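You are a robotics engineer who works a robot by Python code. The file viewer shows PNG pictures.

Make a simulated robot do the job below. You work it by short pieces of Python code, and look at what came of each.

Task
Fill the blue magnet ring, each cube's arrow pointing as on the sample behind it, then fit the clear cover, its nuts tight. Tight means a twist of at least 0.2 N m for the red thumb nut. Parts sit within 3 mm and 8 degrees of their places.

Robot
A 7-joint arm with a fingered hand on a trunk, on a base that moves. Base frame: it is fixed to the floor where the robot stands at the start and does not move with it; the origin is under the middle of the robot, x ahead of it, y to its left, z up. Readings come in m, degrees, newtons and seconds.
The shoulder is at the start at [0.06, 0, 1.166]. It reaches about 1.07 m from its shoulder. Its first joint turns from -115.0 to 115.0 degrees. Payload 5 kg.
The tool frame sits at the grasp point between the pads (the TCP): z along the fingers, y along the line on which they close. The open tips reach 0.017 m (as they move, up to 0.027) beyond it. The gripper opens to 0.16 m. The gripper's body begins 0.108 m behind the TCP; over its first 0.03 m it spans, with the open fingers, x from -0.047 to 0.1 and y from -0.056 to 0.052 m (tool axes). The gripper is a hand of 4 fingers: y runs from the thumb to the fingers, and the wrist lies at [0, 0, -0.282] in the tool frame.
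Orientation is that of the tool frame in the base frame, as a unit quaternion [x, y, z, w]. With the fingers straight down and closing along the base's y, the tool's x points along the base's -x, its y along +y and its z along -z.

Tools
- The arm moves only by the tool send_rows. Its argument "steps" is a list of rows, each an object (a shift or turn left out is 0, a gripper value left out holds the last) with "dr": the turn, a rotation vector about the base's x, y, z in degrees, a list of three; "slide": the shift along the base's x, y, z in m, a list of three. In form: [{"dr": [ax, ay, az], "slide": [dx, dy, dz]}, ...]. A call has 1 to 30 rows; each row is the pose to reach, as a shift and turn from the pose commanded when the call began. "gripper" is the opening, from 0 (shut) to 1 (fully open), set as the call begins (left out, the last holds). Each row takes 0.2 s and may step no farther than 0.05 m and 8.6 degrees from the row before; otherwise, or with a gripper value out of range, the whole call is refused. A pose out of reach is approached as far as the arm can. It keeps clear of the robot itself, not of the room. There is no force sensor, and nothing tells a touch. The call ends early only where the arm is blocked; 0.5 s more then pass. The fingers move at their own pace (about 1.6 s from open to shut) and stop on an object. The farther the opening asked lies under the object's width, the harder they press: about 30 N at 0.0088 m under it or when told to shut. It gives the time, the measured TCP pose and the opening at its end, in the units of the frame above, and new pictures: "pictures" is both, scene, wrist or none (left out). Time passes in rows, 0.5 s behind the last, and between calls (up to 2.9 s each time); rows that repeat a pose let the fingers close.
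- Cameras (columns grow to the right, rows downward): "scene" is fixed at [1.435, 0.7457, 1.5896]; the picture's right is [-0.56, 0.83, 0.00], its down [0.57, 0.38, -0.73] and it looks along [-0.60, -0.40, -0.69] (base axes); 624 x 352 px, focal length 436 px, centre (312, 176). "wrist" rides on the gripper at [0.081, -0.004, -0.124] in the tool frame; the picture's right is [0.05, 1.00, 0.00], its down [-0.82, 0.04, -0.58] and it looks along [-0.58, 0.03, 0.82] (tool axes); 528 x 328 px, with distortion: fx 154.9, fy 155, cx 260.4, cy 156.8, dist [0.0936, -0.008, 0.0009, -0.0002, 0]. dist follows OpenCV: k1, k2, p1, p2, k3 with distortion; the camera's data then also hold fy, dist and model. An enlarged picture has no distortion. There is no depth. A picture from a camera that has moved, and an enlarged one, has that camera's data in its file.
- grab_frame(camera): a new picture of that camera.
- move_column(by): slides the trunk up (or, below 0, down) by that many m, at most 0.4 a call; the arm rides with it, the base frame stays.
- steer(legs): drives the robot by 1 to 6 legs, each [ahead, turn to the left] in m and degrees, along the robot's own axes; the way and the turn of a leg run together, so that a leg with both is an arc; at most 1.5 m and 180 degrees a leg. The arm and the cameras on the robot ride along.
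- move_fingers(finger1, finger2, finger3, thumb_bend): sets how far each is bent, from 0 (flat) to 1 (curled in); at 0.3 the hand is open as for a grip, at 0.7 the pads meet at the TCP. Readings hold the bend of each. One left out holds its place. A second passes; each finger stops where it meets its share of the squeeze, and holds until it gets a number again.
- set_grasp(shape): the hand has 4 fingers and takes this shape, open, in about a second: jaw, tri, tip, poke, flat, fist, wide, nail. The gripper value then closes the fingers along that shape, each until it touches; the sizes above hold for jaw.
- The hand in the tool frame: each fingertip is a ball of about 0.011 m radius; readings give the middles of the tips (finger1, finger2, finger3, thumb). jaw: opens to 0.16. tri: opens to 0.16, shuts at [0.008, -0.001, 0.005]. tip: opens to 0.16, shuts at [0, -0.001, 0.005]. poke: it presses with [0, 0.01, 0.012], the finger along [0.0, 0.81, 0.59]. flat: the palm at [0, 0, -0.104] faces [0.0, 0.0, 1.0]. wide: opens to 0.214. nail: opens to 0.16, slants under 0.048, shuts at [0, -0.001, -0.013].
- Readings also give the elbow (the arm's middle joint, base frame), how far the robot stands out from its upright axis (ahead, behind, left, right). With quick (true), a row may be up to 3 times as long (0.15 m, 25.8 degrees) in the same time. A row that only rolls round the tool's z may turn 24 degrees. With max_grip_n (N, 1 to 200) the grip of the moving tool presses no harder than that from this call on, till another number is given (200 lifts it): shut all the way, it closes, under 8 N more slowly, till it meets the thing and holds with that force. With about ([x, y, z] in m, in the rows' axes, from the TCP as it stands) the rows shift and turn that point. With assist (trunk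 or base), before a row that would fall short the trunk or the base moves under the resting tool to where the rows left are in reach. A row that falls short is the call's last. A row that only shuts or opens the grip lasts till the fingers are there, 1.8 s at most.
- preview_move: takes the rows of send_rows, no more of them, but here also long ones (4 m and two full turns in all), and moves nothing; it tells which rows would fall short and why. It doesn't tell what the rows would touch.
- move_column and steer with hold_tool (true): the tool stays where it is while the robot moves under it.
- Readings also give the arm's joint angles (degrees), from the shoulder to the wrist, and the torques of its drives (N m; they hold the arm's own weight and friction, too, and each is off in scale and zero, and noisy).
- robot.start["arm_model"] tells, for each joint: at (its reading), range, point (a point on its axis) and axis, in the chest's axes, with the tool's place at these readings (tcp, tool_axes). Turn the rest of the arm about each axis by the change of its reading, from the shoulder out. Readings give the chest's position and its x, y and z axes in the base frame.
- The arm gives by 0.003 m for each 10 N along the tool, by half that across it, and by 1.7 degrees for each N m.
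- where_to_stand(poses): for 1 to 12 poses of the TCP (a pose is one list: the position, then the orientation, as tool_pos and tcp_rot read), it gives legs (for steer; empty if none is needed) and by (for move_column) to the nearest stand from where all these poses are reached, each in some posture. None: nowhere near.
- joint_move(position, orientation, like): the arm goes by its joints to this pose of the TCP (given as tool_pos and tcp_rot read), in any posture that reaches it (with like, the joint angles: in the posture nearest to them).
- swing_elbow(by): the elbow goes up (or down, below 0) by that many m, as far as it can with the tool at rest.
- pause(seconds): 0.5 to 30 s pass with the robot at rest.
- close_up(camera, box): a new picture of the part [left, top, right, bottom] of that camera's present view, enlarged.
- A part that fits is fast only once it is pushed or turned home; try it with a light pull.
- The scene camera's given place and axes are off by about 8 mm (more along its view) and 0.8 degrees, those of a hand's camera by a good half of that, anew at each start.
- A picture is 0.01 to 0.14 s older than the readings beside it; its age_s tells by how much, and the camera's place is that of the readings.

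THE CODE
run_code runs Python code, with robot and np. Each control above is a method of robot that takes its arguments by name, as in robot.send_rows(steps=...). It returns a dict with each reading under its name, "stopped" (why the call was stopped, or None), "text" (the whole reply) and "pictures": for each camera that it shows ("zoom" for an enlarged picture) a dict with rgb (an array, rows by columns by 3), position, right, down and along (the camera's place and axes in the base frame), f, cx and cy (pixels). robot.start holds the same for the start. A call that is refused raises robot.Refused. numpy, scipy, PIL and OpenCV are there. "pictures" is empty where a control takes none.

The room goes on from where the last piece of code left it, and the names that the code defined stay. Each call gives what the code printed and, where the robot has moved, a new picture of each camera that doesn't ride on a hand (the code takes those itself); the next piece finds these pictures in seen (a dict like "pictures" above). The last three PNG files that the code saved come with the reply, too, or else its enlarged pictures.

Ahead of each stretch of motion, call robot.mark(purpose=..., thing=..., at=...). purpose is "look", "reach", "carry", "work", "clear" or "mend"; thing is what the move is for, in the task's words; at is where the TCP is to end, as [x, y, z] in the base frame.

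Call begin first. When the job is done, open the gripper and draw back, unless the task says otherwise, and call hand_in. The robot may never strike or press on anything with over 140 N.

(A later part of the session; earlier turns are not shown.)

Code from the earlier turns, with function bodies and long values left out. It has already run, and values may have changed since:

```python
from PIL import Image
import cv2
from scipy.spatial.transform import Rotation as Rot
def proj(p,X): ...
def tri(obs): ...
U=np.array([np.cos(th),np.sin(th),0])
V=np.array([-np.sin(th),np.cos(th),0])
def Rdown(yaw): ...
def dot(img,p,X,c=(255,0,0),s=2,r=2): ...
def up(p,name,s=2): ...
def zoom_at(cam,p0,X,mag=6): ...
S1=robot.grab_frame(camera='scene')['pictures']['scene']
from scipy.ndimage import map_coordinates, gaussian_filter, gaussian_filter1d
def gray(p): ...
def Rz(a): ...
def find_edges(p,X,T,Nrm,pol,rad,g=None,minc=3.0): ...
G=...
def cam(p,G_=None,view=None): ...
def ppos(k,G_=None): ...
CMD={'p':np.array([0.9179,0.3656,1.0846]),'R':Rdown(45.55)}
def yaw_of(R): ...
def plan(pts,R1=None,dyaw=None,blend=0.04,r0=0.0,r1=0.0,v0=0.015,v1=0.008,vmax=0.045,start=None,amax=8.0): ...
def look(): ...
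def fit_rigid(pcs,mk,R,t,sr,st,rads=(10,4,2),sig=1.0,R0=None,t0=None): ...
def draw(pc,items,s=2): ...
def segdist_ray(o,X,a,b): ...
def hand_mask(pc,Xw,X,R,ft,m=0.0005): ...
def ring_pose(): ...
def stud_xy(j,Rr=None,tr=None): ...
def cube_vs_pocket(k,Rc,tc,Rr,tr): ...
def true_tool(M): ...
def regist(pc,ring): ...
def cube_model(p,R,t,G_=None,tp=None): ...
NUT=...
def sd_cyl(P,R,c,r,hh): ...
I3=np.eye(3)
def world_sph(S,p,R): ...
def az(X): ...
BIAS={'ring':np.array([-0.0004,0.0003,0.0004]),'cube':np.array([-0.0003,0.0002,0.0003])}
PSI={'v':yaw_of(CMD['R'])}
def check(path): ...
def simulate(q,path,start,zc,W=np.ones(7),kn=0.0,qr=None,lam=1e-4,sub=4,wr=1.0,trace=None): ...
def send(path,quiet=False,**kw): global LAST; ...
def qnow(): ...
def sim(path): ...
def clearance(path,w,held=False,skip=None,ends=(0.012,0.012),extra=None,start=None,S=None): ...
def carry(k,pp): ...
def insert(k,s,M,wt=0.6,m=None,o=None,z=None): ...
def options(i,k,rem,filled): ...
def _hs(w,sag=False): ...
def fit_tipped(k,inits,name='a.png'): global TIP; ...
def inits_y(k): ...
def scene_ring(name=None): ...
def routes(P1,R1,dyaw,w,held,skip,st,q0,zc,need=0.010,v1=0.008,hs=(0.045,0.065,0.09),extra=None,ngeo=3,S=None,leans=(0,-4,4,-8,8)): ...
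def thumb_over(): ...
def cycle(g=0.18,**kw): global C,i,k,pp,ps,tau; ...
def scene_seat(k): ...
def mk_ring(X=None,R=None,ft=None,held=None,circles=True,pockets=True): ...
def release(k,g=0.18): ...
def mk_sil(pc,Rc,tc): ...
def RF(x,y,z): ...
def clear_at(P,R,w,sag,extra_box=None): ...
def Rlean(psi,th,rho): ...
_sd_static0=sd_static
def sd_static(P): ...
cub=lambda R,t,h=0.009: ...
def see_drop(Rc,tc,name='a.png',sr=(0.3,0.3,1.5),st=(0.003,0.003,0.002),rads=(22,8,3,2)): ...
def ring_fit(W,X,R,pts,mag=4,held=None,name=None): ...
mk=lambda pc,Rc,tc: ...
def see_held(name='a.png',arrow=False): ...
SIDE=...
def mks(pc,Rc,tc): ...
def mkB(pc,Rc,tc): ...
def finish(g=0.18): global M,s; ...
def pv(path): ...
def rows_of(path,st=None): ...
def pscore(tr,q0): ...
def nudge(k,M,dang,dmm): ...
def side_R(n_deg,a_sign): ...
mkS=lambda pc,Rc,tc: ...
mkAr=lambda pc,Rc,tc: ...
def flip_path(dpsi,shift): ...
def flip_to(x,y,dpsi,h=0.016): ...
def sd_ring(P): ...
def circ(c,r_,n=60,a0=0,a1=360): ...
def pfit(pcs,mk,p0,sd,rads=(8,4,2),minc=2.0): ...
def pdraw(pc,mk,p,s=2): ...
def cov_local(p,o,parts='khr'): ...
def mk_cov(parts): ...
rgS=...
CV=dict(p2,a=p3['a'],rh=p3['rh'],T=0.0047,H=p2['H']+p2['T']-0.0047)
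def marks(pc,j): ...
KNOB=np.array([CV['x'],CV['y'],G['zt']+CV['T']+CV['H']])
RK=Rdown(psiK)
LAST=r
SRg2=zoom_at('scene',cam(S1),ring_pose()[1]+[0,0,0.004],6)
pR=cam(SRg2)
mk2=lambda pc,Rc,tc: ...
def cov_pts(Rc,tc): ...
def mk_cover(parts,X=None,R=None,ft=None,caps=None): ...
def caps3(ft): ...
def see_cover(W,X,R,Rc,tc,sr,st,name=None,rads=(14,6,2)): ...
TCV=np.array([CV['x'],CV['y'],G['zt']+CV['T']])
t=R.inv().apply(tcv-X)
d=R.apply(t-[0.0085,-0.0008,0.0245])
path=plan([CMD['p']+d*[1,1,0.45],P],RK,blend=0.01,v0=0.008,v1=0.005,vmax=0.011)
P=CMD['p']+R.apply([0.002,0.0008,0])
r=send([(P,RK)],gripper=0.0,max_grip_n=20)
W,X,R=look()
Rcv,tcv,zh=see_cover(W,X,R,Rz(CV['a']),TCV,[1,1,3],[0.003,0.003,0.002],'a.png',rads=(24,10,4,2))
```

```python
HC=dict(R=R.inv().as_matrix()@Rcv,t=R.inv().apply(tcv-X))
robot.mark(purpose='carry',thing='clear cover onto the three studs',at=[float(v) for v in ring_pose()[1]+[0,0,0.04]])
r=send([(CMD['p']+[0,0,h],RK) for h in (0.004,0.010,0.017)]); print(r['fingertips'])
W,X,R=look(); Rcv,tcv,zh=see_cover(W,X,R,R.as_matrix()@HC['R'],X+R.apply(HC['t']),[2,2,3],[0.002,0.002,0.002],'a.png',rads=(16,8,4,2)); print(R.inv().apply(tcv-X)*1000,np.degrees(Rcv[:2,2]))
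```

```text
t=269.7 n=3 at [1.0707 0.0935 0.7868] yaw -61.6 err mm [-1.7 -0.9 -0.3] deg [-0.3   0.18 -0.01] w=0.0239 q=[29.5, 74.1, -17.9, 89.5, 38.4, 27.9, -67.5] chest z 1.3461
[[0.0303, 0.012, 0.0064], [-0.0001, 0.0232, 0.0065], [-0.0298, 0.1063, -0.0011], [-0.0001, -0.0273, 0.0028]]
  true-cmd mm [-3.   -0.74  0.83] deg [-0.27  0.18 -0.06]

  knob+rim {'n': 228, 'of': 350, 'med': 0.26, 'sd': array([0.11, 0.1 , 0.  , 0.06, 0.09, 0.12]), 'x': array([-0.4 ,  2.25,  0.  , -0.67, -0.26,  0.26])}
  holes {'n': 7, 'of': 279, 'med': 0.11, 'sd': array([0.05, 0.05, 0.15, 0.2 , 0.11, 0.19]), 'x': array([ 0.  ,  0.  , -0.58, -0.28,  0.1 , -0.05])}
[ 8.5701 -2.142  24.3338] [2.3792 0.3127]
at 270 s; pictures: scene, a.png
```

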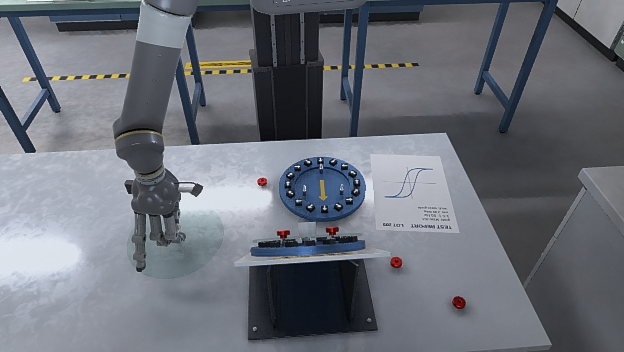

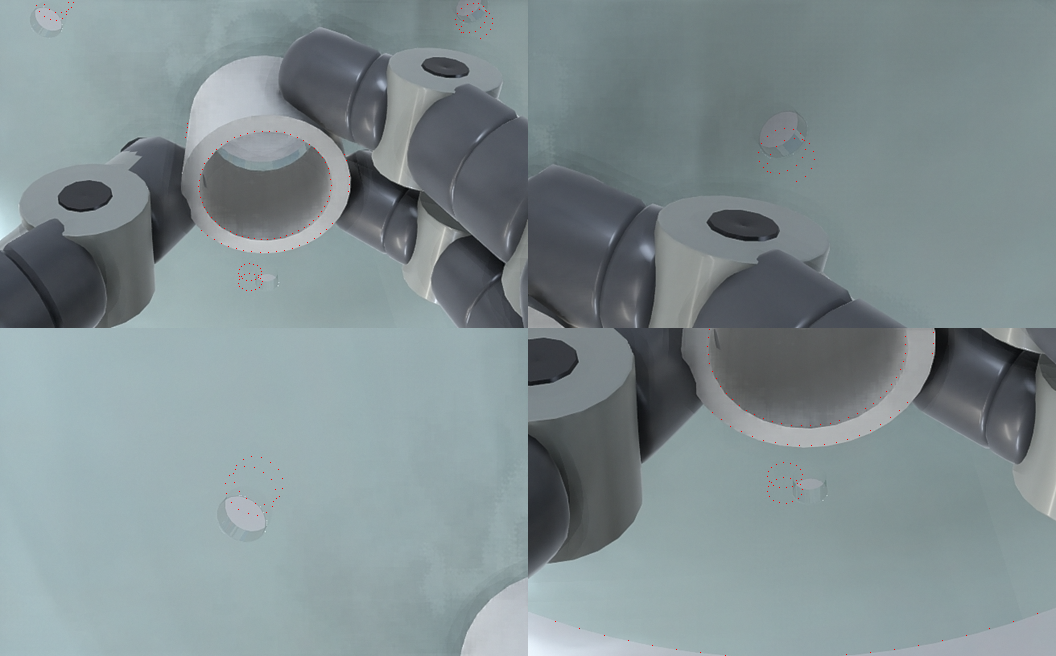

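```python
def yaw_scan(zh,mk,Rc,tc,rng=12):
    sc=[]; A=np.arange(-rng,rng+0.01,0.25); gs=[cv2.GaussianBlur(q['rgb'].astype(np.float32),(0,0),1.0) for q in zh]
    for a in A:
        R_=Rc@Rz(a); v=[]
        for q,g in zip(zh,gs):
            P,T,N,pol=mk(q,R_,tc); Pw=P@R_.T+tc; u=proj(q,Pw).reshape(-1,2); n=proj(q,Pw+(N@R_.T)*1e-4).reshape(-1,2)-u; n/=np.linalg.norm(n,axis=1)[:,None]
            ok=(u[:,0]>4)&(u[:,0]<g.shape[1]-5)&(u[:,1]>4)&(u[:,1]<g.shape[0]-5); u,n=u[ok],n[ok]
            d=np.array([map_coordinates(g[...,c],[(u+1.5*n)[:,1],(u+1.5*n)[:,0]],order=1)-map_coordinates(g[...,c],[(u-1.5*n)[:,1],(u-1.5*n)[:,0]],order=1) for c in range(3)])
            v.append(np.minimum(np.linalg.norm(d,axis=0),10))
        sc.append(np.concatenate(v).mean())
    sc=np.array(sc); print('  yaw scan',A[sc.argmax()],sc.max().round(1),np.median(sc).round(1)); return Rc@Rz(A[sc.argmax()])
def fit_rigid_c(pcs,mk,R,t,sr,st,rads,minc=1.2):
    global find_edges
    fe=find_edges; find_edges=lambda p,X,T,N,pol,rad,g=None,minc_=None: fe(p,X,T,N,pol,rad,g=p['rgb'][...,0].astype(float),minc=minc)
    try: return fit_rigid(pcs,mk,R,t,sr,st,rads=rads)
    finally: find_edges=fe
def see_cover(W,X,R,Rc,tc,sr,st,name=None,rads=(14,6,2),rng=10):
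    ft=LAST['fingertips']; zk=cam(zoom_at('wrist',cam(W),tc+[0,0,0.02],4)); zh=[cam(zoom_at('wrist',cam(W),h,6)) for h in cov_pts(Rc,tc)]
    R1,t1,i1=fit_rigid([zk,cam(W)],mk_cover('kr',X,R,ft),Rc,tc,[sr[0],sr[1],0.001],st,rads=rads); print('  knob+rim',i1)
    mk=mk_cover('h',X,R,ft); R1=yaw_scan(zh,mk,R1,t1,rng)
    R2,t2,i2=fit_rigid_c(zh,mk,R1,t1,[0.1,0.1,1],[0.0004,0.0004,0.0002],rads=(4,3,2)); print('  holes',i2)
    if name: Image.fromarray(np.vstack([np.hstack([draw(q,[(mk_cover('khr',X,R,ft),R2,t2)],1) for q in pair]) for pair in ((zk,zh[0]),zh[1:])])).save(name)
    return R2,t2,zh
Rcv,tcv,zh=see_cover(W,X,R,Rcv,tcv,[2,2,3],[0.002,0.002,0.002],'a.png',rads=(8,4,2)); print(R.inv().apply(tcv-X)*1000,np.degrees(Rcv[:2,2]),np.degrees(np.arctan2(Rcv[1,0],Rcv[0,0])))
```

```text
knob+rim {'n': 227, 'of': 348, 'med': 0.27, 'sd': array([0.11, 0.1 , 0.  , 0.06, 0.09, 0.12]), 'x': array([-0.02,  0.01,  0.  ,  0.29, -0.11,  0.03])}
  yaw scan 5.0 6.8 1.8
  holes {'n': 84, 'of': 288, 'med': 0.59, 'sd': array([0.08, 0.09, 0.05, 0.04, 0.05, 0.09]), 'x': array([-0.04, -0.02, -0.03,  0.04,  0.19,  0.05])}
[ 8.483  -1.816  24.2505] [2.3628 0.3683] 62.608008256406634
at 270 s; pictures: a.png
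```

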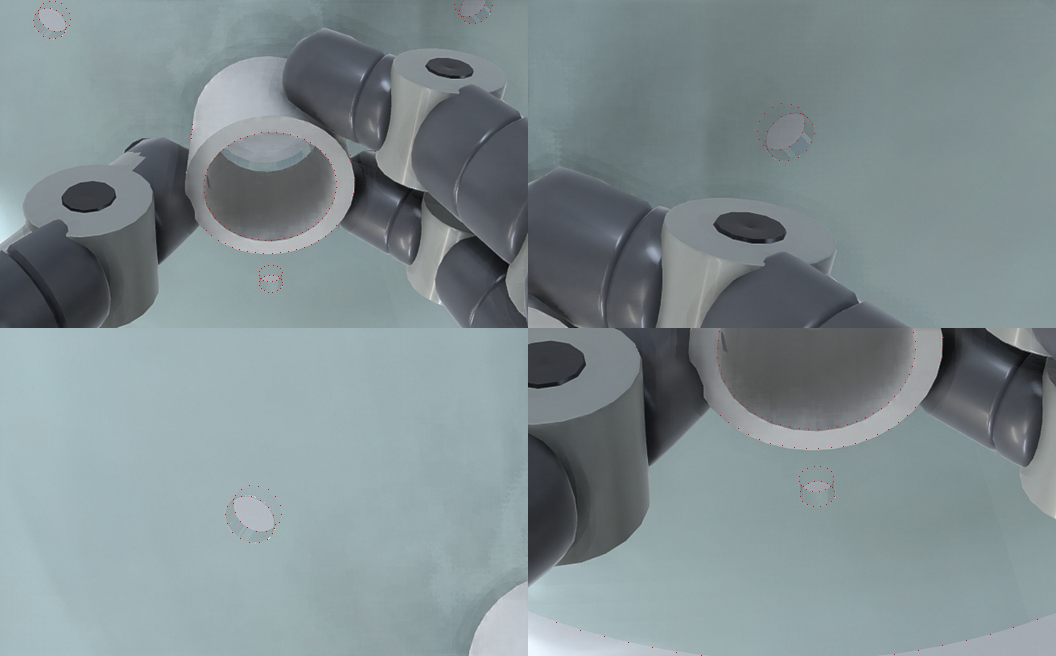

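```python
CV['rh']=0.00355; HC=dict(R=R.inv().as_matrix()@Rcv,t=R.inv().apply(tcv-X)); Rr,tr=ring_pose()
def cover_target(h,xy=(0,0),da=0):
    Rc=Rr@Rz(60+da); tc=tr+Rr@np.r_[xy,h+CV['T']]; R_=Rc@HC['R'].T; return tc-R_@HC['t'],Rot.from_matrix(R_)
gx=np.arange(-0.11,0.1101,0.011); pts=[(x,y,-0.0023) for x in gx for y in gx if np.hypot(x,y)<0.112]+[(0.1125*np.cos(a),0.1125*np.sin(a),-0.0023) for a in np.arange(72)*np.pi/36]
EXC=np.c_[np.array(pts)@HC['R'].T+HC['t'],np.full(len(pts),0.0025)]
KN0=KNOB; KNOB=None
P,R_=cover_target(0.0315); P=P-BIAS['ring']; zc=LAST['chest position'][2]
via=U*0.77+V*-0.46+[0,0,P[2]+0.012]; a=CMD['p']+[0,0,0.014]-U*0.02
path=plan([a,via,P+[0,0,0.016],P],R_,blend=[0.015,0.09,0.012],r0=0.01,r1=0.04,v0=0.008,v1=0.006,vmax=0.036)
c=clearance(path,0.04,True,None,ends=(0.0,0.012),S=np.r_[_hs(0.04,True),_hs(0.04,False),EXC]); tr_=[]; simulate(qnow(),path,(CMD['p'],CMD['R']),zc,trace=tr_); print(len(path),c,np.array(tr_)[::4].round(0),tr_[-1].round(0),pscore(tr_,qnow()))
for p,Rq in path[::2]:
    Q,r_=world_sph(EXC,p,Rq); d=sd_static(Q); print(round(float((Q[:,2].min()-G['zt'])*1000)),{k_:round(float((v-r_).min()*1000)) for k_,v in d.items() if (v-r_).min()<0.03})
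```

```text
16 (0.0151, 'table', 0) [[ 31.  72. -17.  92.  39.  27. -69.]
 [ 40.  62.  -1. 116.  44.   3. -79.]
 [ 42.  62.  14. 132.  43. -21. -74.]
 [ 30.  65.  22. 137.  50. -34. -66.]] [ 26.  69.  23. 135.  52. -38. -63.] (np.float64(2.475551971798972), 0)
23 {}
38 {}
49 {}
57 {}
61 {'stud2': 18}
64 {'stud0': 29, 'stud1': 20, 'stud2': 19}
65 {'stud0': 20, 'stud1': 20, 'stud2': 20}
58 {'stud0': 13, 'stud1': 13, 'stud2': 13}
at 270 s; pictures: none, as the robot has not moved
```

```python
check(path); r=send(path); PSI['v']=yaw_of(CMD['R']); print(r['fingertips'])
def mk_ring_seen(X,R,ft):
    base=mk_ring(X,R,[[0.03,0.3,0],[0,0.023,0.006],[-0.03,0.11,0],[0,-0.027,0.004]])
    def mk(pc,Rr_,tr_):
        P,T,N,pol=base(pc,Rr_,tr_)[:4]; o=np.array(pc['position']); Pw=P@Rr_.T+tr_; m=np.ones(len(P),bool)
        for a,b,r_ in caps3(ft)+[(HC['t'],HC['t']+[0,0,-0.03],0.021)]: m&=segdist_ray(o,Pw,X+R.apply(a),X+R.apply(b))>r_+0.001
        return P[m],T[m],N[m],pol[m]
    return mk
def cover_measure(name='a.png',sr=(2,2,3)):
    W,X,R=look(); ft=LAST['fingertips']
    Rc,tc,zh=see_cover(W,X,R,R.as_matrix()@HC['R'],X+R.apply(HC['t']),sr,[0.002,0.002,0.002],None,rads=(16,8,4,2),rng=6)
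    ks=[int(round(((yaw_of(R)+180+d_-G['ra'])%360)/22.5))%16 for d_ in (0,45,-45,180)]
    zs=[cam(zoom_at('wrist',cam(W),ppos(k_)+[0,0,0.01],4)) for k_ in ks]; mk=mk_ring_seen(X,R,ft)
    Rr_,tr_,inf=fit_rigid(zs,mk,*ring_pose(),[0.12,0.12,0.15],[0.002]*3,rads=(12,4,2),sig=2); print('  ring',inf)
    E=np.array([Rr_.T@(tc+Rc@(Rz(-60+[60,180,-60][j])@[CV['rs'],0,-CV['T']])-stud_xy(j,Rr_,tr_)) for j in range(3)])*1000
    D=Rr_.T@Rc@Rz(-60); ang_=np.degrees(Rot.from_matrix(D).as_rotvec()); print('  holes vs studs mm\n',E.round(2),'mean',E.mean(0).round(2),'deg',ang_.round(2))
    if name:
        ims=[]
        for q in zh:
            im=draw(q,[(mk_cover('h',X,R,ft),Rc,tc)],1)
            for j in range(3): dot(im,q,circ(stud_xy(j,Rr_,tr_)+[0,0,0.0275],0.002,16)[0],(0,255,0),s=1,r=0)
            ims.append(cv2.resize(im[84:244,184:344],None,fx=2.5,fy=2.5,interpolation=cv2.INTER_CUBIC))
        Image.fromarray(np.hstack(ims)).save(name)
    Xt,Rt0=true_tool(dict(ring=(Rr_,tr_),X=X,R=R)); print('  track err',((Xt-CMD['p'])*1000).round(2),'in tool',(R.inv().apply(tc-X)*1000).round(2))
    return dict(W=W,X=X,R=R,Rc=Rc,tc=tc,ring=(Rr_,tr_),E=E,ang=ang_,err=Xt-CMD['p'])
MC=cover_measure(); up(MC['W'],'b.png',2); up(zoom_at('scene',cam(S1),tr+[0,0,0.02],6),'c.png',2)
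```

```text
t=273.3 n=16 at [0.7161 0.2911 0.8164] yaw -28.0 err mm [-0.7  0.6 -1.2] deg [-0.21 -0.04 -0.09] w=0.0234 q=[26.0, 69.6, 23.7, 134.9, 53.6, -38.2, -63.4] chest z 1.3457
[[0.0297, 0.0111, 0.0054], [-0.0001, 0.0232, 0.0065], [-0.0302, 0.0952, 0.0044], [-0.0001, -0.0273, 0.0028]]
  true-cmd mm [-0.31  1.68 -0.98] deg [-0.3  -0.04 -0.18]
  knob+rim {'n': 229, 'of': 346, 'med': 0.24, 'sd': array([0.1 , 0.11, 0.  , 0.07, 0.06, 0.12]), 'x': array([-0.46,  0.06, -0.  ,  0.4 , -0.28, -0.61])}
  yaw scan 2.5 7.6 5.7
  holes {'n': 73, 'of': 288, 'med': 0.71, 'sd': array([0.09, 0.08, 0.06, 0.07, 0.05, 0.1 ]), 'x': array([ 0.  , -0.01, -0.07, -0.05,  0.09,  0.1 ])}
  ring {'n': 539, 'of': 552, 'med': 0.2, 'sd': array([0.06, 0.05, 0.03, 0.04, 0.04, 0.07]), 'x': array([-0.01,  0.01, -0.06,  0.9 , -0.06,  0.07])}
  holes vs studs mm
 [[-1.31  2.03 29.16]
 [ 0.79 -1.42 30.4 ]
 [ 2.74  2.12 30.19]] mean [ 0.74  0.91 29.92] deg [-0.59  0.46  2.32]
  track err [-1.21  1.74 -1.06] in tool [ 8.09 -1.84 24.77]
at 273 s; pictures: scene, a.png, b.png, c.png
```

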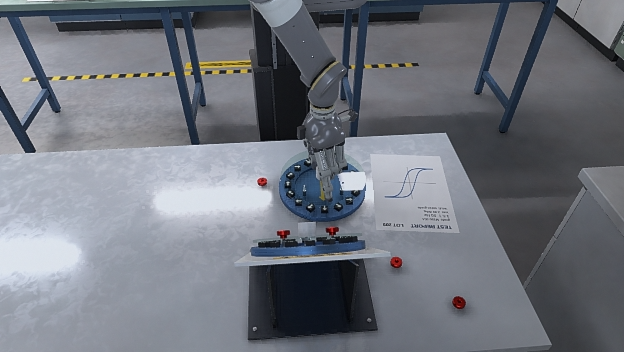

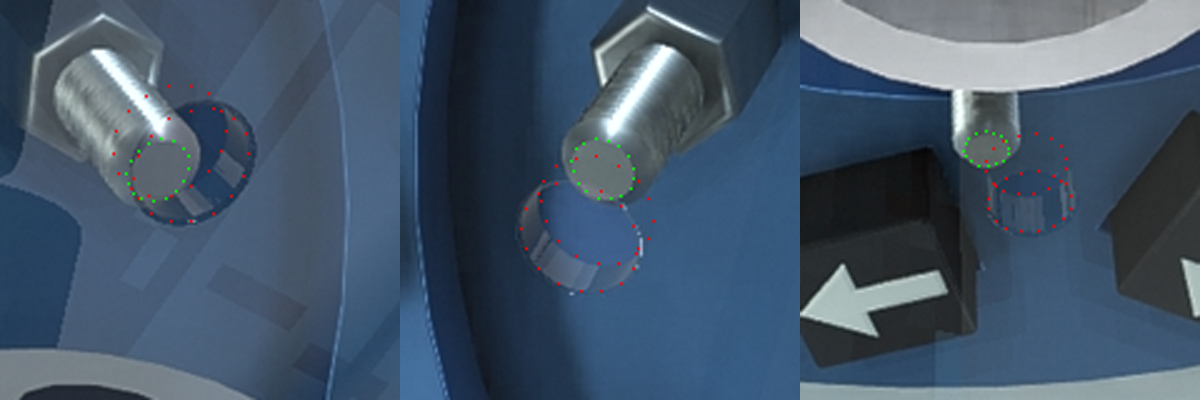

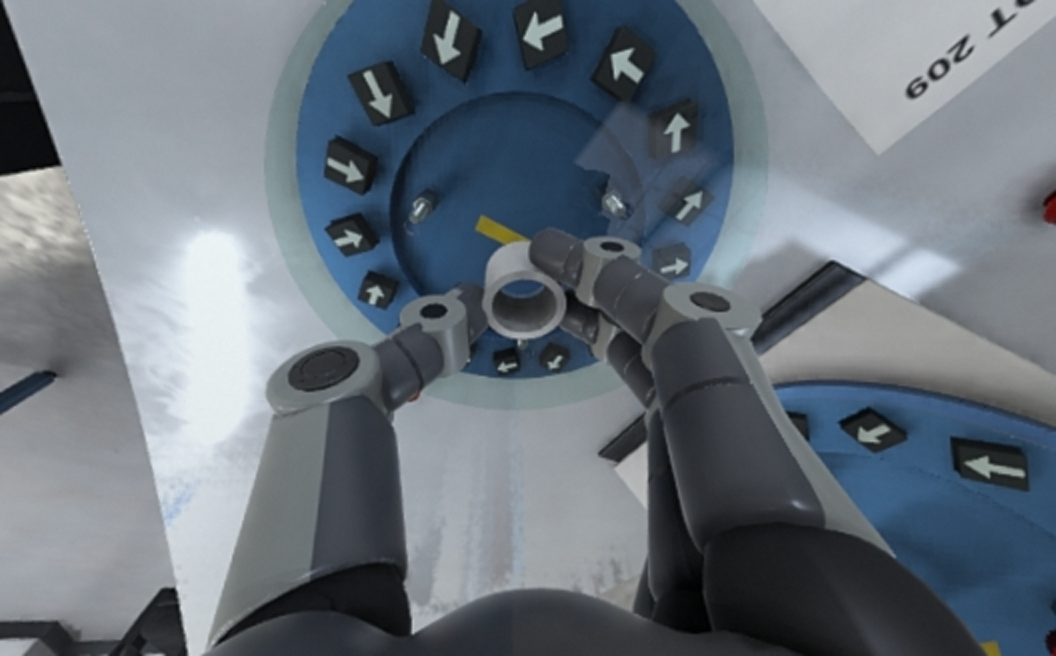

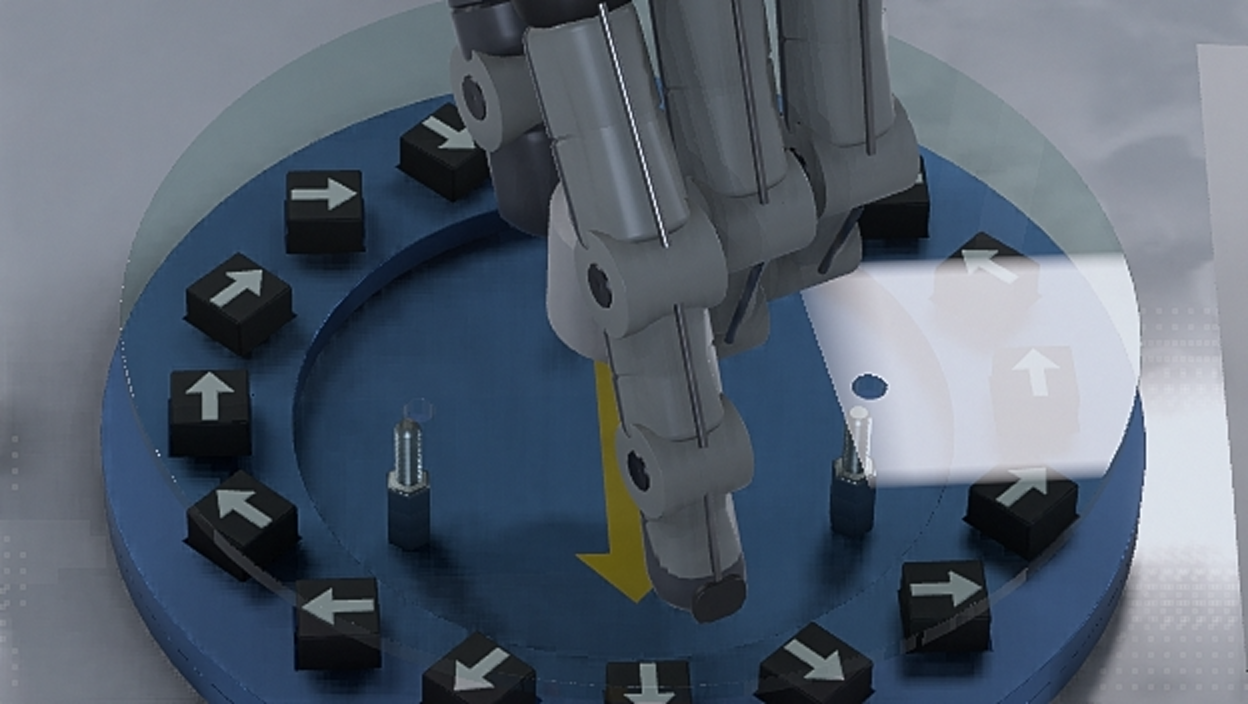

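```python
HC=dict(R=MC['R'].inv().as_matrix()@MC['Rc'],t=MC['R'].inv().apply(MC['tc']-MC['X']))
b=0.3*BIAS['ring']+0.7*MC['err']; path=[]
for h in (0.030,0.0285,0.0262,0.0235):
    P,R_=cover_target(h,da=-0.1); path.append((P-b,R_))
r=send(path); print(r['fingertips']); MC=cover_measure()
```

```text
t=274.5 n=4 at [0.7158 0.2897 0.8096] yaw -30.6 err mm [-0.5  1.   1. ] deg [-0.04  0.02  0.1 ] w=0.0234 q=[27.4, 71.0, 23.9, 134.7, 52.3, -39.4, -60.8] chest z 1.3457
[[0.0297, 0.0111, 0.0054], [-0.0001, 0.0232, 0.0065], [-0.0302, 0.0952, 0.0044], [-0.0001, -0.0273, 0.0028]]
  true-cmd mm [-1.35  0.32 -0.37] deg [-0.25  0.07  0.07]
  knob+rim {'n': 189, 'of': 330, 'med': 0.19, 'sd': array([0.23, 0.14, 0.  , 0.2 , 0.18, 0.27]), 'x': array([ 0.31,  0.11,  0.  , -0.2 ,  0.15,  0.22])}
  yaw scan 0.0 8.7 6.2
  holes {'n': 69, 'of': 288, 'med': 0.73, 'sd': array([0.1 , 0.08, 0.06, 0.06, 0.05, 0.1 ]), 'x': array([-0.  ,  0.  , -0.04, -0.02,  0.03,  0.04])}
  ring {'n': 527, 'of': 539, 'med': 0.2, 'sd': array([0.06, 0.05, 0.03, 0.04, 0.04, 0.07]), 'x': array([-0.02,  0.02, -0.04, -0.77, -0.83, -0.22])}
  holes vs studs mm
 [[ 0.19 -0.22 24.44]
 [ 0.16 -0.17 24.44]
 [ 0.14 -0.22 24.16]] mean [ 0.16 -0.21 24.35] deg [ 0.16  0.09 -0.03]
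  track err [-0.6   1.14 -0.15] in tool [ 8.37 -1.79 24.5 ]
at 275 s; pictures: scene, a.png
```

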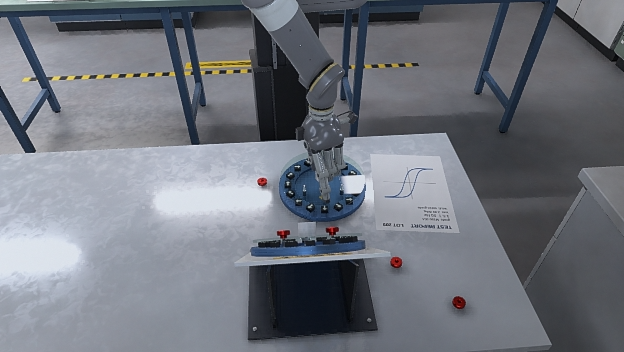

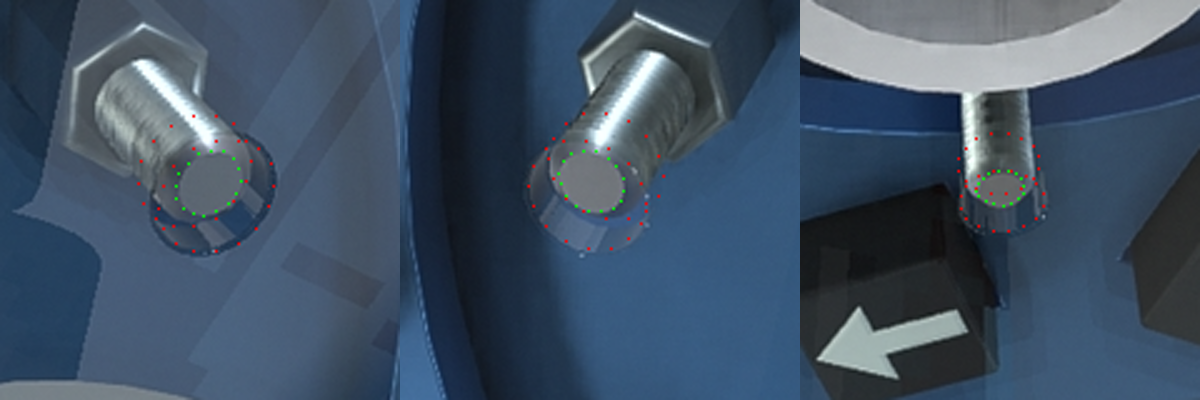

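```python
P0=CMD['p'].copy(); r=send([(P0-[0,0,d_],CMD['R']) for d_ in (0.004,0.009,0.013,0.0155)]); print(r['fingertips']); MC=cover_measure()
```

```text
t=275.5 n=4 at [0.7158 0.2897 0.7941] yaw -30.6 err mm [-0.3 -0.   2.2] deg [-0.04  0.02  0.1 ] w=0.0236 q=[27.2, 73.2, 23.3, 133.0, 51.2, -39.8, -60.4] chest z 1.3458
[[0.0297, 0.0111, 0.0054], [-0.0001, 0.0232, 0.0065], [-0.0302, 0.0952, 0.0044], [-0.0001, -0.0273, 0.0028]]
  true-cmd mm [0.41 0.84 1.46] deg [-0.25  0.05  0.09]
  knob+rim {'n': 231, 'of': 350, 'med': 0.21, 'sd': array([0.11, 0.12, 0.  , 0.1 , 0.08, 0.14]), 'x': array([ 0.23, -0.07, -0.  , -0.01, -0.07,  0.19])}
  yaw scan -0.25 9.1 7.1
  holes {'n': 73, 'of': 288, 'med': 0.78, 'sd': array([0.09, 0.08, 0.06, 0.07, 0.06, 0.1 ]), 'x': array([-0.01, -0.06,  0.1 ,  0.13,  0.21,  0.05])}
  ring {'n': 544, 'of': 558, 'med': 0.22, 'sd': array([0.06, 0.05, 0.03, 0.04, 0.04, 0.06]), 'x': array([-0.01, -0.01, -0.01,  0.7 , -0.46, -0.44])}
  holes vs studs mm
 [[ 0.9  -0.59 10.84]
 [ 0.77 -0.37 10.84]
 [ 0.65 -0.59 10.94]] mean [ 0.77 -0.52 10.87] deg [-0.06 -0.03 -0.14]
  track err [-0.29  1.3   1.9 ] in tool [ 8.05 -1.65 24.53]
at 276 s; pictures: scene, a.png
```

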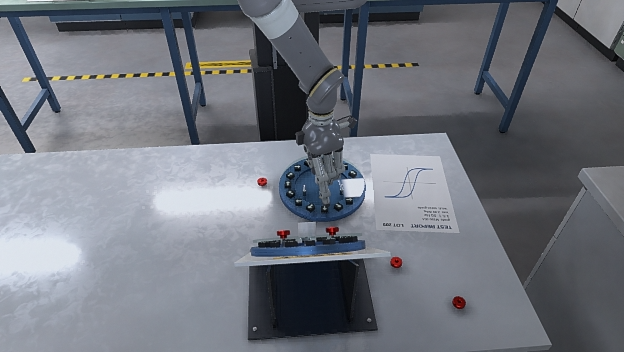

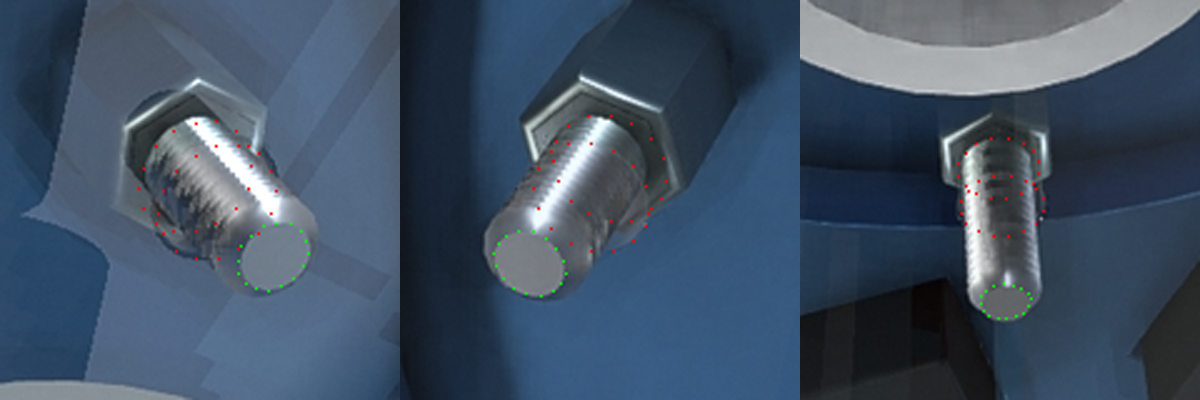

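```python
pN=regist(cam(SIDE['nut']),rgS[:2]); sN=[cam(zoom_at('scene',cam(S1),n_,6)) for n_ in NUT]
def nut_local(p,o,parts='tcbs'):
    """origin: middle of the nut's top"""
    out=[]
    def add(z,r_,n,pol,f=None):
        P,T,N=circ([0,0,z],r_,n); out.append((P,T,N,np.full(n,pol),np.ones(n,bool) if f is None else f(P,N)))
    fac=lambda P,N:((o-P)*N).sum(1)/np.linalg.norm((o-P)[:,:2],axis=1)
    if 't' in parts: add(0,p['rt'],60,0,lambda P,N:fac(P,N)>-0.3); add(0,p['rt'],60,0,lambda P,N:fac(P,N)<-0.75)
    if 'c' in parts: add(0,p['rc'],40,0)
    if 'b' in parts: add(-p['hc'],p['rb'],30,0,lambda P,N:fac(P,N)<0.3)
    if 's' in parts: add(-p['hh'],p['rn'],60,1,lambda P,N:fac(P,N)>0.3)
    if 'e' in parts: add(-p['ht'],p['rn'],60,0,lambda P,N:fac(P,N)>0.1)
    return [np.concatenate([a[k_] for a in out]) for k_ in range(5)]
def mk_nutp(parts):
    def mk(pc,p):
        t=np.array([p['x'],p['y'],G['zt']+p['H']]); P,T,N,pol,m=nut_local(p,np.array(pc['position'])-t,parts); return P+t,T,N,pol,m
    return mk
X0=tri([(pN,(241.5,205.5)),(sN[0],proj(sN[0],NUT[0]))]); print(X0,NUT[0])
NP=dict(x=NUT[0][0],y=NUT[0][1],H=0.016,rt=0.0118,rc=0.0047,rb=0.0032,hc=0.0015,hh=0.009,ht=0.0013,rn=0.0133)
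def big(pc,mk,p,c,s,hw):
    im=cv2.resize(pc['rgb'],None,fx=s,fy=s,interpolation=cv2.INTER_CUBIC); P,T,N,pol,m=mk(pc,p); dot(im,pc,P[m],(0,255,0),s=s,r=0 if s<3 else 1); u=(proj(pc,c)*s).astype(int); return im[max(0,u[1]-hw):u[1]+hw,max(0,u[0]-hw):u[0]+hw]
Image.fromarray(np.hstack([big(pN,mk_nutp('tcbse'),NP,NUT[0]-[0,0,0.004],2,300),big(sN[0],mk_nutp('tcbse'),NP,NUT[0]-[0,0,0.004],7,300)])).save('a.png')
```

```text
(array([0.786 , 0.1458, 0.7558]), [array([ 1.1, -0.8]), array([-0.2, -0.3])]) [0.7864 0.1462 0.7562]
Traceback (most recent call last):
  File "code168", line 23, in <module>
    Image.fromarray(np.hstack([big(pN,mk_nutp('tcbse'),NP,NUT[0]-[0,0,0.004],2,300),big(sN[0],mk_nutp('tcbse'),NP,NUT[0]-[0,0,0.004],7,300)])).save('a.png')
                    ~~~~~~~~~^^^^^^^^^^^^^^^^^^^^^^^^^^^^^^^^^^^^^^^^^^^^^^^^^^^^^^^^^^^^^^^^^^^^^^^^^^^^^^^^^^^^^^^^^^^^^^^^^^^^^^^^^^^^^^^^
ValueError: all the input array dimensions except for the concatenation axis must match exactly, but along dimension 0, the array at index 0 has size 591 and the array at index 1 has size 600
at 276 s; pictures: 1139_zoom.png, 1140_zoom.png, 1141_zoom.png
```

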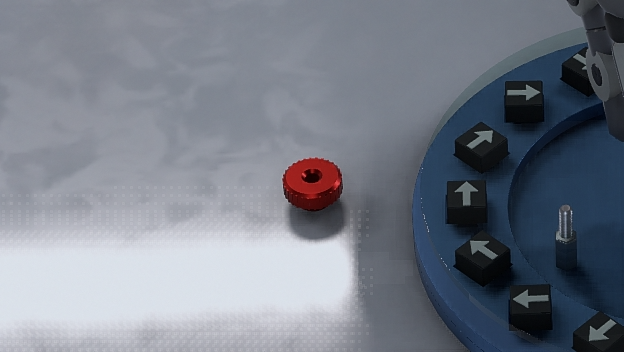

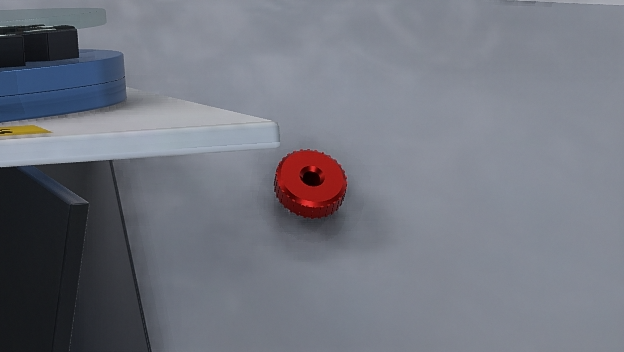

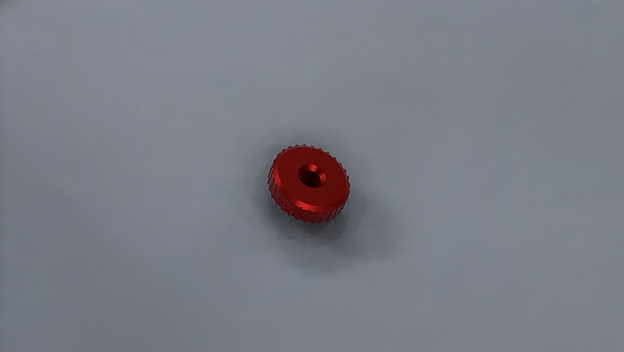

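```python
def big(pc,mk,p,c,s,hw):
    im=cv2.resize(pc['rgb'],None,fx=s,fy=s,interpolation=cv2.INTER_CUBIC); P,T,N,pol,m=mk(pc,p); dot(im,pc,P[m],(0,255,0),s=s,r=0 if s<3 else 1); u=(proj(pc,c)*s).astype(int)+hw
    return np.pad(im,((hw,hw),(hw,hw),(0,0)))[u[1]-hw:u[1]+hw,u[0]-hw:u[0]+hw]
NP.update(x=0.786,y=0.1458,H=0.0156)
Image.fromarray(np.hstack([big(pN,mk_nutp('tcbse'),NP,NUT[0]-[0,0,0.004],2,300),big(sN[0],mk_nutp('tcbse'),NP,NUT[0]-[0,0,0.004],7,300)])).save('a.png')
```

```text
at 276 s; pictures: a.png
```

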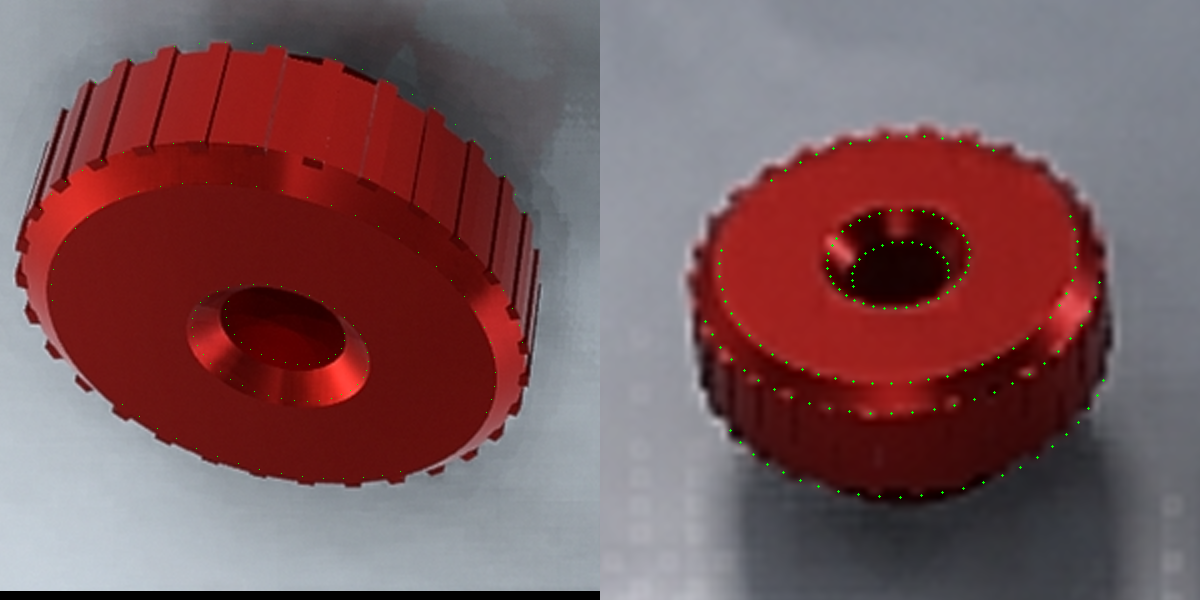

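```python
class redch:
    def __enter__(s):
        global gray; s.g=gray; gray=lambda p: p['rgb'][...,0].astype(float)-0.5*p['rgb'][...,1]
    def __exit__(s,*a):
        global gray; gray=s.g
with redch():
    NP,inf=pfit([pN,sN[0]],mk_nutp('tcb'),NP,dict(x=0.001,y=0.001,H=0.001,rt=0.0005,rc=0.0005,rb=0.0003,hc=0.0005),rads=(5,3,2)); print({k_:round(float(v),5) for k_,v in NP.items()},inf)
    NUT[0]=np.array([NP['x'],NP['y'],G['zt']+NP['H']])
    for j in (1,2):
        q,inf=pfit([sN[j]],mk_nutp('tc'),{**NP,'x':NUT[j][0],'y':NUT[j][1]},dict(x=0.002,y=0.002),rads=(3,2)); print(j,q['x'],q['y'],inf); NUT[j]=np.array([q['x'],q['y'],G['zt']+NP['H']])
Image.fromarray(np.hstack([big(sN[j],mk_nutp('tcbse'),{**NP,'x':NUT[j][0],'y':NUT[j][1]},NUT[j]-[0,0,0.004],5,200) for j in range(3)])).save('a.png')
# hand seen from the side, for link sizes
zh_=zoom_at('scene',cam(S1),CMD['p']+[0,0,0.03],6); up(zh_,'b.png',2)
```

```text
{'x': 0.7861, 'y': 0.14563, 'H': 0.0158, 'rt': 0.01196, 'rc': 0.00487, 'rb': 0.00336, 'hc': 0.00149, 'hh': 0.009, 'ht': 0.0013, 'rn': 0.0133} {'n': 192, 'of': 213, 'med': 0.12, 'sd': {'x': 4e-05, 'y': 5e-05, 'H': 6e-05, 'rt': 2e-05, 'rc': 2e-05, 'rb': 4e-05, 'hc': 7e-05}}
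1 0.8243061589315511 0.5747139434596571 {'n': 87, 'of': 90, 'med': 0.16, 'sd': {'x': 7e-05, 'y': 7e-05}}
2 0.8439737827775137 0.7337300346439933 {'n': 74, 'of': 89, 'med': 0.1, 'sd': {'x': 7e-05, 'y': 7e-05}}
at 276 s; pictures: a.png, b.png
```

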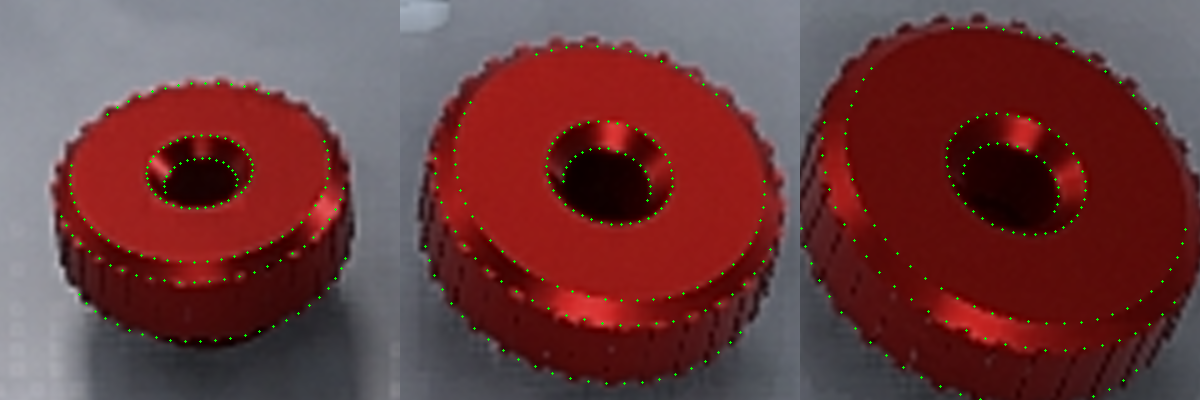

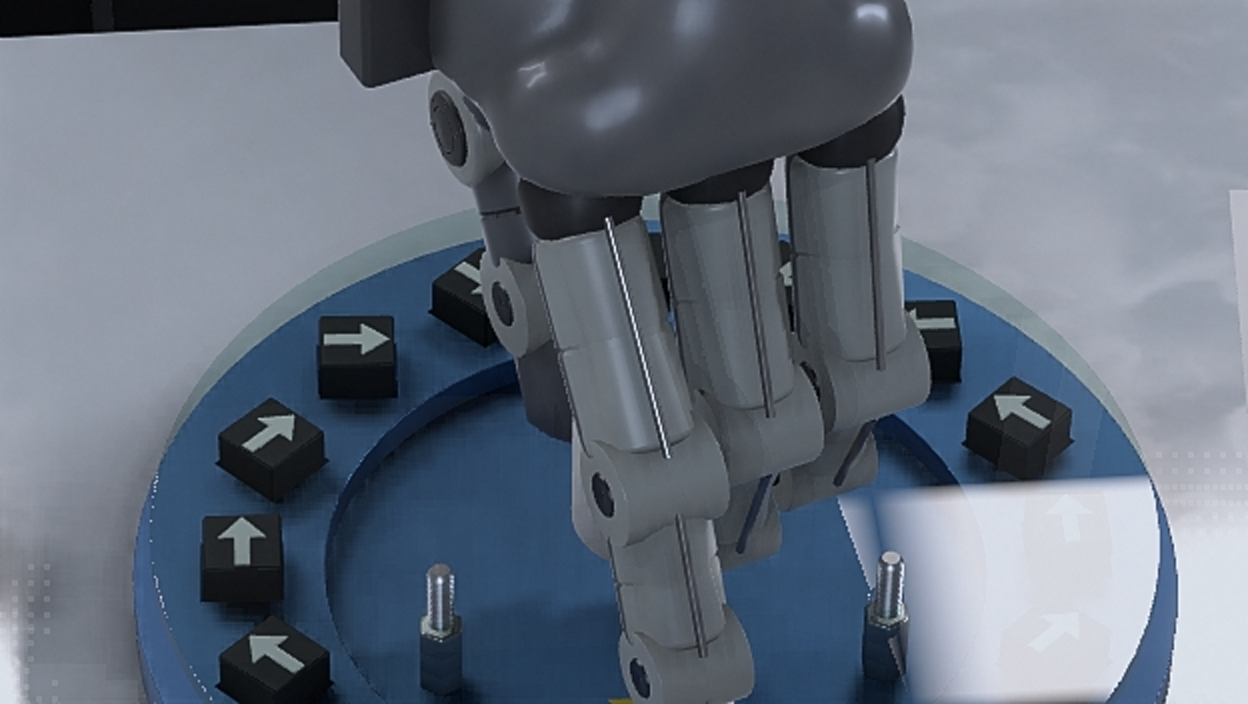

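```python
Xt,Rt0=true_tool(MC); print([(Rt0.inv().apply(stud_xy(j)+[0,0,0.0275]-Xt)*1000).round(1) for j in range(3)])
robot.mark(purpose='clear',thing='clear cover on its studs',at=[float(v) for v in CMD['p']+[0,0,0.045]])
r=send([(CMD['p'],CMD['R'])],gripper=0.28,max_grip_n=200); print(r['fingertips'])
dirn=(NUT[0]-CMD['p'])*[1,1,0]; dirn/=np.linalg.norm(dirn)
path=plan([CMD['p']+[0,0,0.036],CMD['p']+[0,0,0.048]+dirn*0.025],Rdown(yaw_of(CMD['R'])-5),blend=0.008,r0=0.03,v0=0.01,v1=0.012); print(len(path),np.array([p for p,_ in path])-CMD['p'])
r=send(path); PSI['v']=yaw_of(CMD['R'])
LAST=robot.set_grasp(shape='tip'); print(LAST['fingertips'],LAST['time'])
```

```text
[array([43.2, 44.6, 13.8]), array([ 31.5, -54.7,  10.3]), array([-48.8,   5. ,  13.7])]
t=277.0 n=1 at [0.7158 0.2897 0.7941] yaw -30.6 err mm [-0.3 -0.5 -0.8] deg [-0.04  0.02  0.1 ] w=0.0452 q=[27.4, 73.5, 23.1, 132.8, 50.9, -39.9, -60.3] chest z 1.3457
[[0.0304, 0.0337, 0.0071], [0.0004, 0.0331, 0.0071], [-0.0305, 0.1173, -0.0082], [0.0003, -0.0356, 0.004]]
4 [[ 0.      0.      0.0126]
 [ 0.0004 -0.0008  0.032 ]
 [ 0.006  -0.0123  0.0426]
 [ 0.011  -0.0225  0.048 ]]
t=278.3 n=4 at [0.7268 0.2673 0.8421] yaw -35.6 err mm [-1.  -2.7  1.5] deg [-0.    0.   -0.18] w=0.0454 q=[30.3, 64.1, 23.3, 138.1, 56.4, -33.4, -63.9] chest z 1.3452
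[[0.0298, 0.1209, -0.0116], [-0.0002, 0.0889, 0.007], [-0.0302, 0.122, -0.0128], [-0.0001, -0.0907, 0.0056]] 279.2
at 279 s; pictures: scene
```

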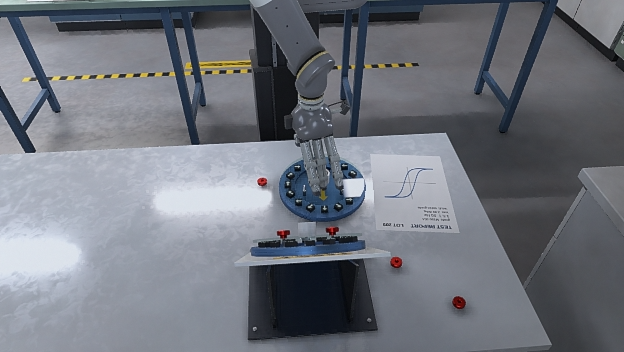

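```python
ONST={}   # stud -> height of the nut's top over the ring's top
def sd_static(P):
    d=_sd_static0(P); c=ring_pose()[1]
    d['cover']=sd_cyl(P,I3,c+[0,0,0.0132],0.1155,0.0024); d['knob']=sd_cyl(P,I3,c+[0,0,0.0305],0.0197,0.015)
    for j,h in ONST.items(): d[f'on{j}']=sd_cyl(P,I3,stud_xy(j)+[0,0,h-0.008],0.014,0.008)
    return d
NTOP=0.0032; BN=np.array([-0.0005,0.0003,0.0])
def nut_pose(top,psi,tz=NTOP,y=-0.0004):
    R_=Rdown(psi); return top-R_.apply([0,y,tz]),R_
def mk_nut(X,R,ft,parts='tcb'):
    def mk(pc,Rn,tn):
        P,T,N,pol,m=nut_local(NP,Rn.T@(np.array(pc['position'])-tn),parts); m=m&hand_mask(pc,P@Rn.T+tn,X,R,ft); return P[m],T[m],N[m],pol[m]
    return mk
def see_nut(tn,sr=0.15,st=(0.003,0.003,0.002),Rn=None,name='a.png',WXR=None,rads=(24,10,4,2),parts='tcb'):
    W,X,R=WXR or look(); ft=LAST['fingertips']; z=cam(zoom_at('wrist',cam(W),tn-[0,0,0.004],6)); mk=mk_nut(X,R,ft,parts)
    with redch():
        # start from the red blob's hole
        Rn,tn,inf=fit_rigid([z],mk,I3 if Rn is None else Rn,tn,[sr,sr,0.001],st,rads=rads)
    print('  nut in tool',(R.inv().apply(tn-X)*1000).round(2),'tilt',np.degrees(Rn[:2,2]).round(2),inf['n'],inf['of'],inf['med'],inf['x'][3:],inf['sd'])
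    if name: Image.fromarray(draw(z,[(mk,Rn,tn)])).save(name)
    return dict(W=W,X=X,R=R,z=z,Rn=Rn,tn=tn,inf=inf,ft=ft)
n0=NUT[0].copy(); NUT[0]=None; zc=LAST['chest position'][2]
for psi in (-45,-55,-65):
    P,R_=nut_pose(n0,psi); print(psi,clear_at(P,R_,0.037,False),clear_at(P,R_,0.023,True))
psi=-55; P,R_=nut_pose(n0,psi); P=P-BN+[0,0,0.0004]
path=plan([np.r_[P[:2],0.825],P],R_,blend=0.035,r1=0.03,v0=0.012,v1=0.004,vmax=0.026)
print(len(path),[clearance(path,w,False,None,ends=(0,0.02))for w in (0.037,0.09,0.16)],sim(path).round(0))
```

```text
-45 {'table': (-0.0, (-5, 31, 17))} {'cover': (9.5, (30, 90, -8)), 'ring': (6.3, (30, 94, 5)), 'table': (-0.0, (-5, 24, 17))}
-55 {'table': (-0.0, (-5, 31, 17))} {'table': (-0.0, (-5, 24, 17))}
-65 {'table': (-0.0, (-5, 31, 17))} {'table': (-0.0, (-5, 24, 17))}
10 [(0.0221, 'table', 7), (0.0221, 'table', 7), (0.0221, 'table', 7)] [ 53.  76.  16. 129.  42. -34. -60.]
at 279 s; pictures: none, as the robot has not moved
```

```python
path=plan([np.r_[P[:2],0.825],P],R_,blend=0.035,r1=0.03,v0=0.012,v1=0.003,vmax=0.02); print(len(path)); check(path)
robot.mark(purpose='reach',thing='first red thumb nut',at=[float(v) for v in P])
r=send(path,gripper=0.23); PSI['v']=psi; print(r['fingertips'])
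N=see_nut(n0)
```

```text
11
t=281.9 n=11 at [0.7869 0.1456 0.7596] yaw -55.0 err mm [ 0.6 -0.4  0.5] deg [-0.36  0.06 -0.13] w=0.0385 q=[52.7, 76.4, 16.1, 128.9, 43.3, -33.8, -60.7] chest z 1.3463
[[0.0302, 0.1253, -0.0149], [0.0003, 0.0269, 0.0057], [-0.0296, 0.1212, -0.0116], [-0.0008, -0.0333, 0.0035]]
  true-cmd mm [ 0.07 -0.15  0.24] deg [-0.41  0.17 -0.05]
  nut in tool [ 0.74 -0.65  2.87] tilt [-0.01  0.02] 91 106 0.14 [-0.07 -0.01  0.97] [0.15 0.15 0.   0.14 0.18 0.34]
at 282 s; pictures: scene, a.png
```

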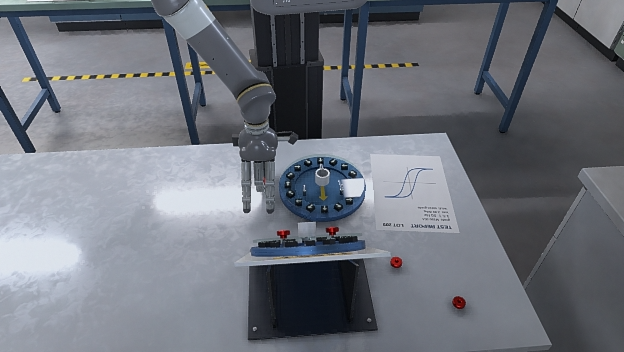

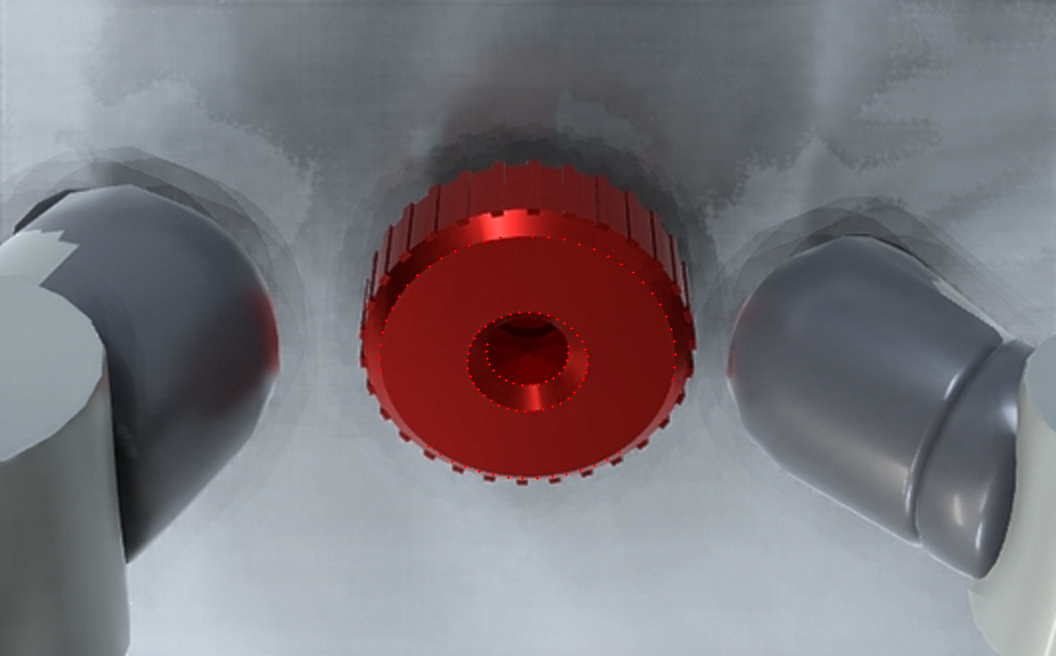

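```python
g_=robot.grab_frame(camera='wrist'); print(g_.keys()); print(g_['text'][:600])
if 'fingertips' in g_: LAST=g_
N=see_nut(n0)
```

```text
dict_keys(['stopped', 'text', 'taken', 'pictures'])
taken
  true-cmd mm [ 0.07 -0.15  0.24] deg [-0.41  0.17 -0.05]
  nut in tool [ 0.71 -0.65  2.91] tilt [-0.01  0.02] 91 106 0.14 [-0.05 -0.03  0.93] [0.15 0.15 0.   0.14 0.18 0.34]
at 282 s; pictures: a.png
```

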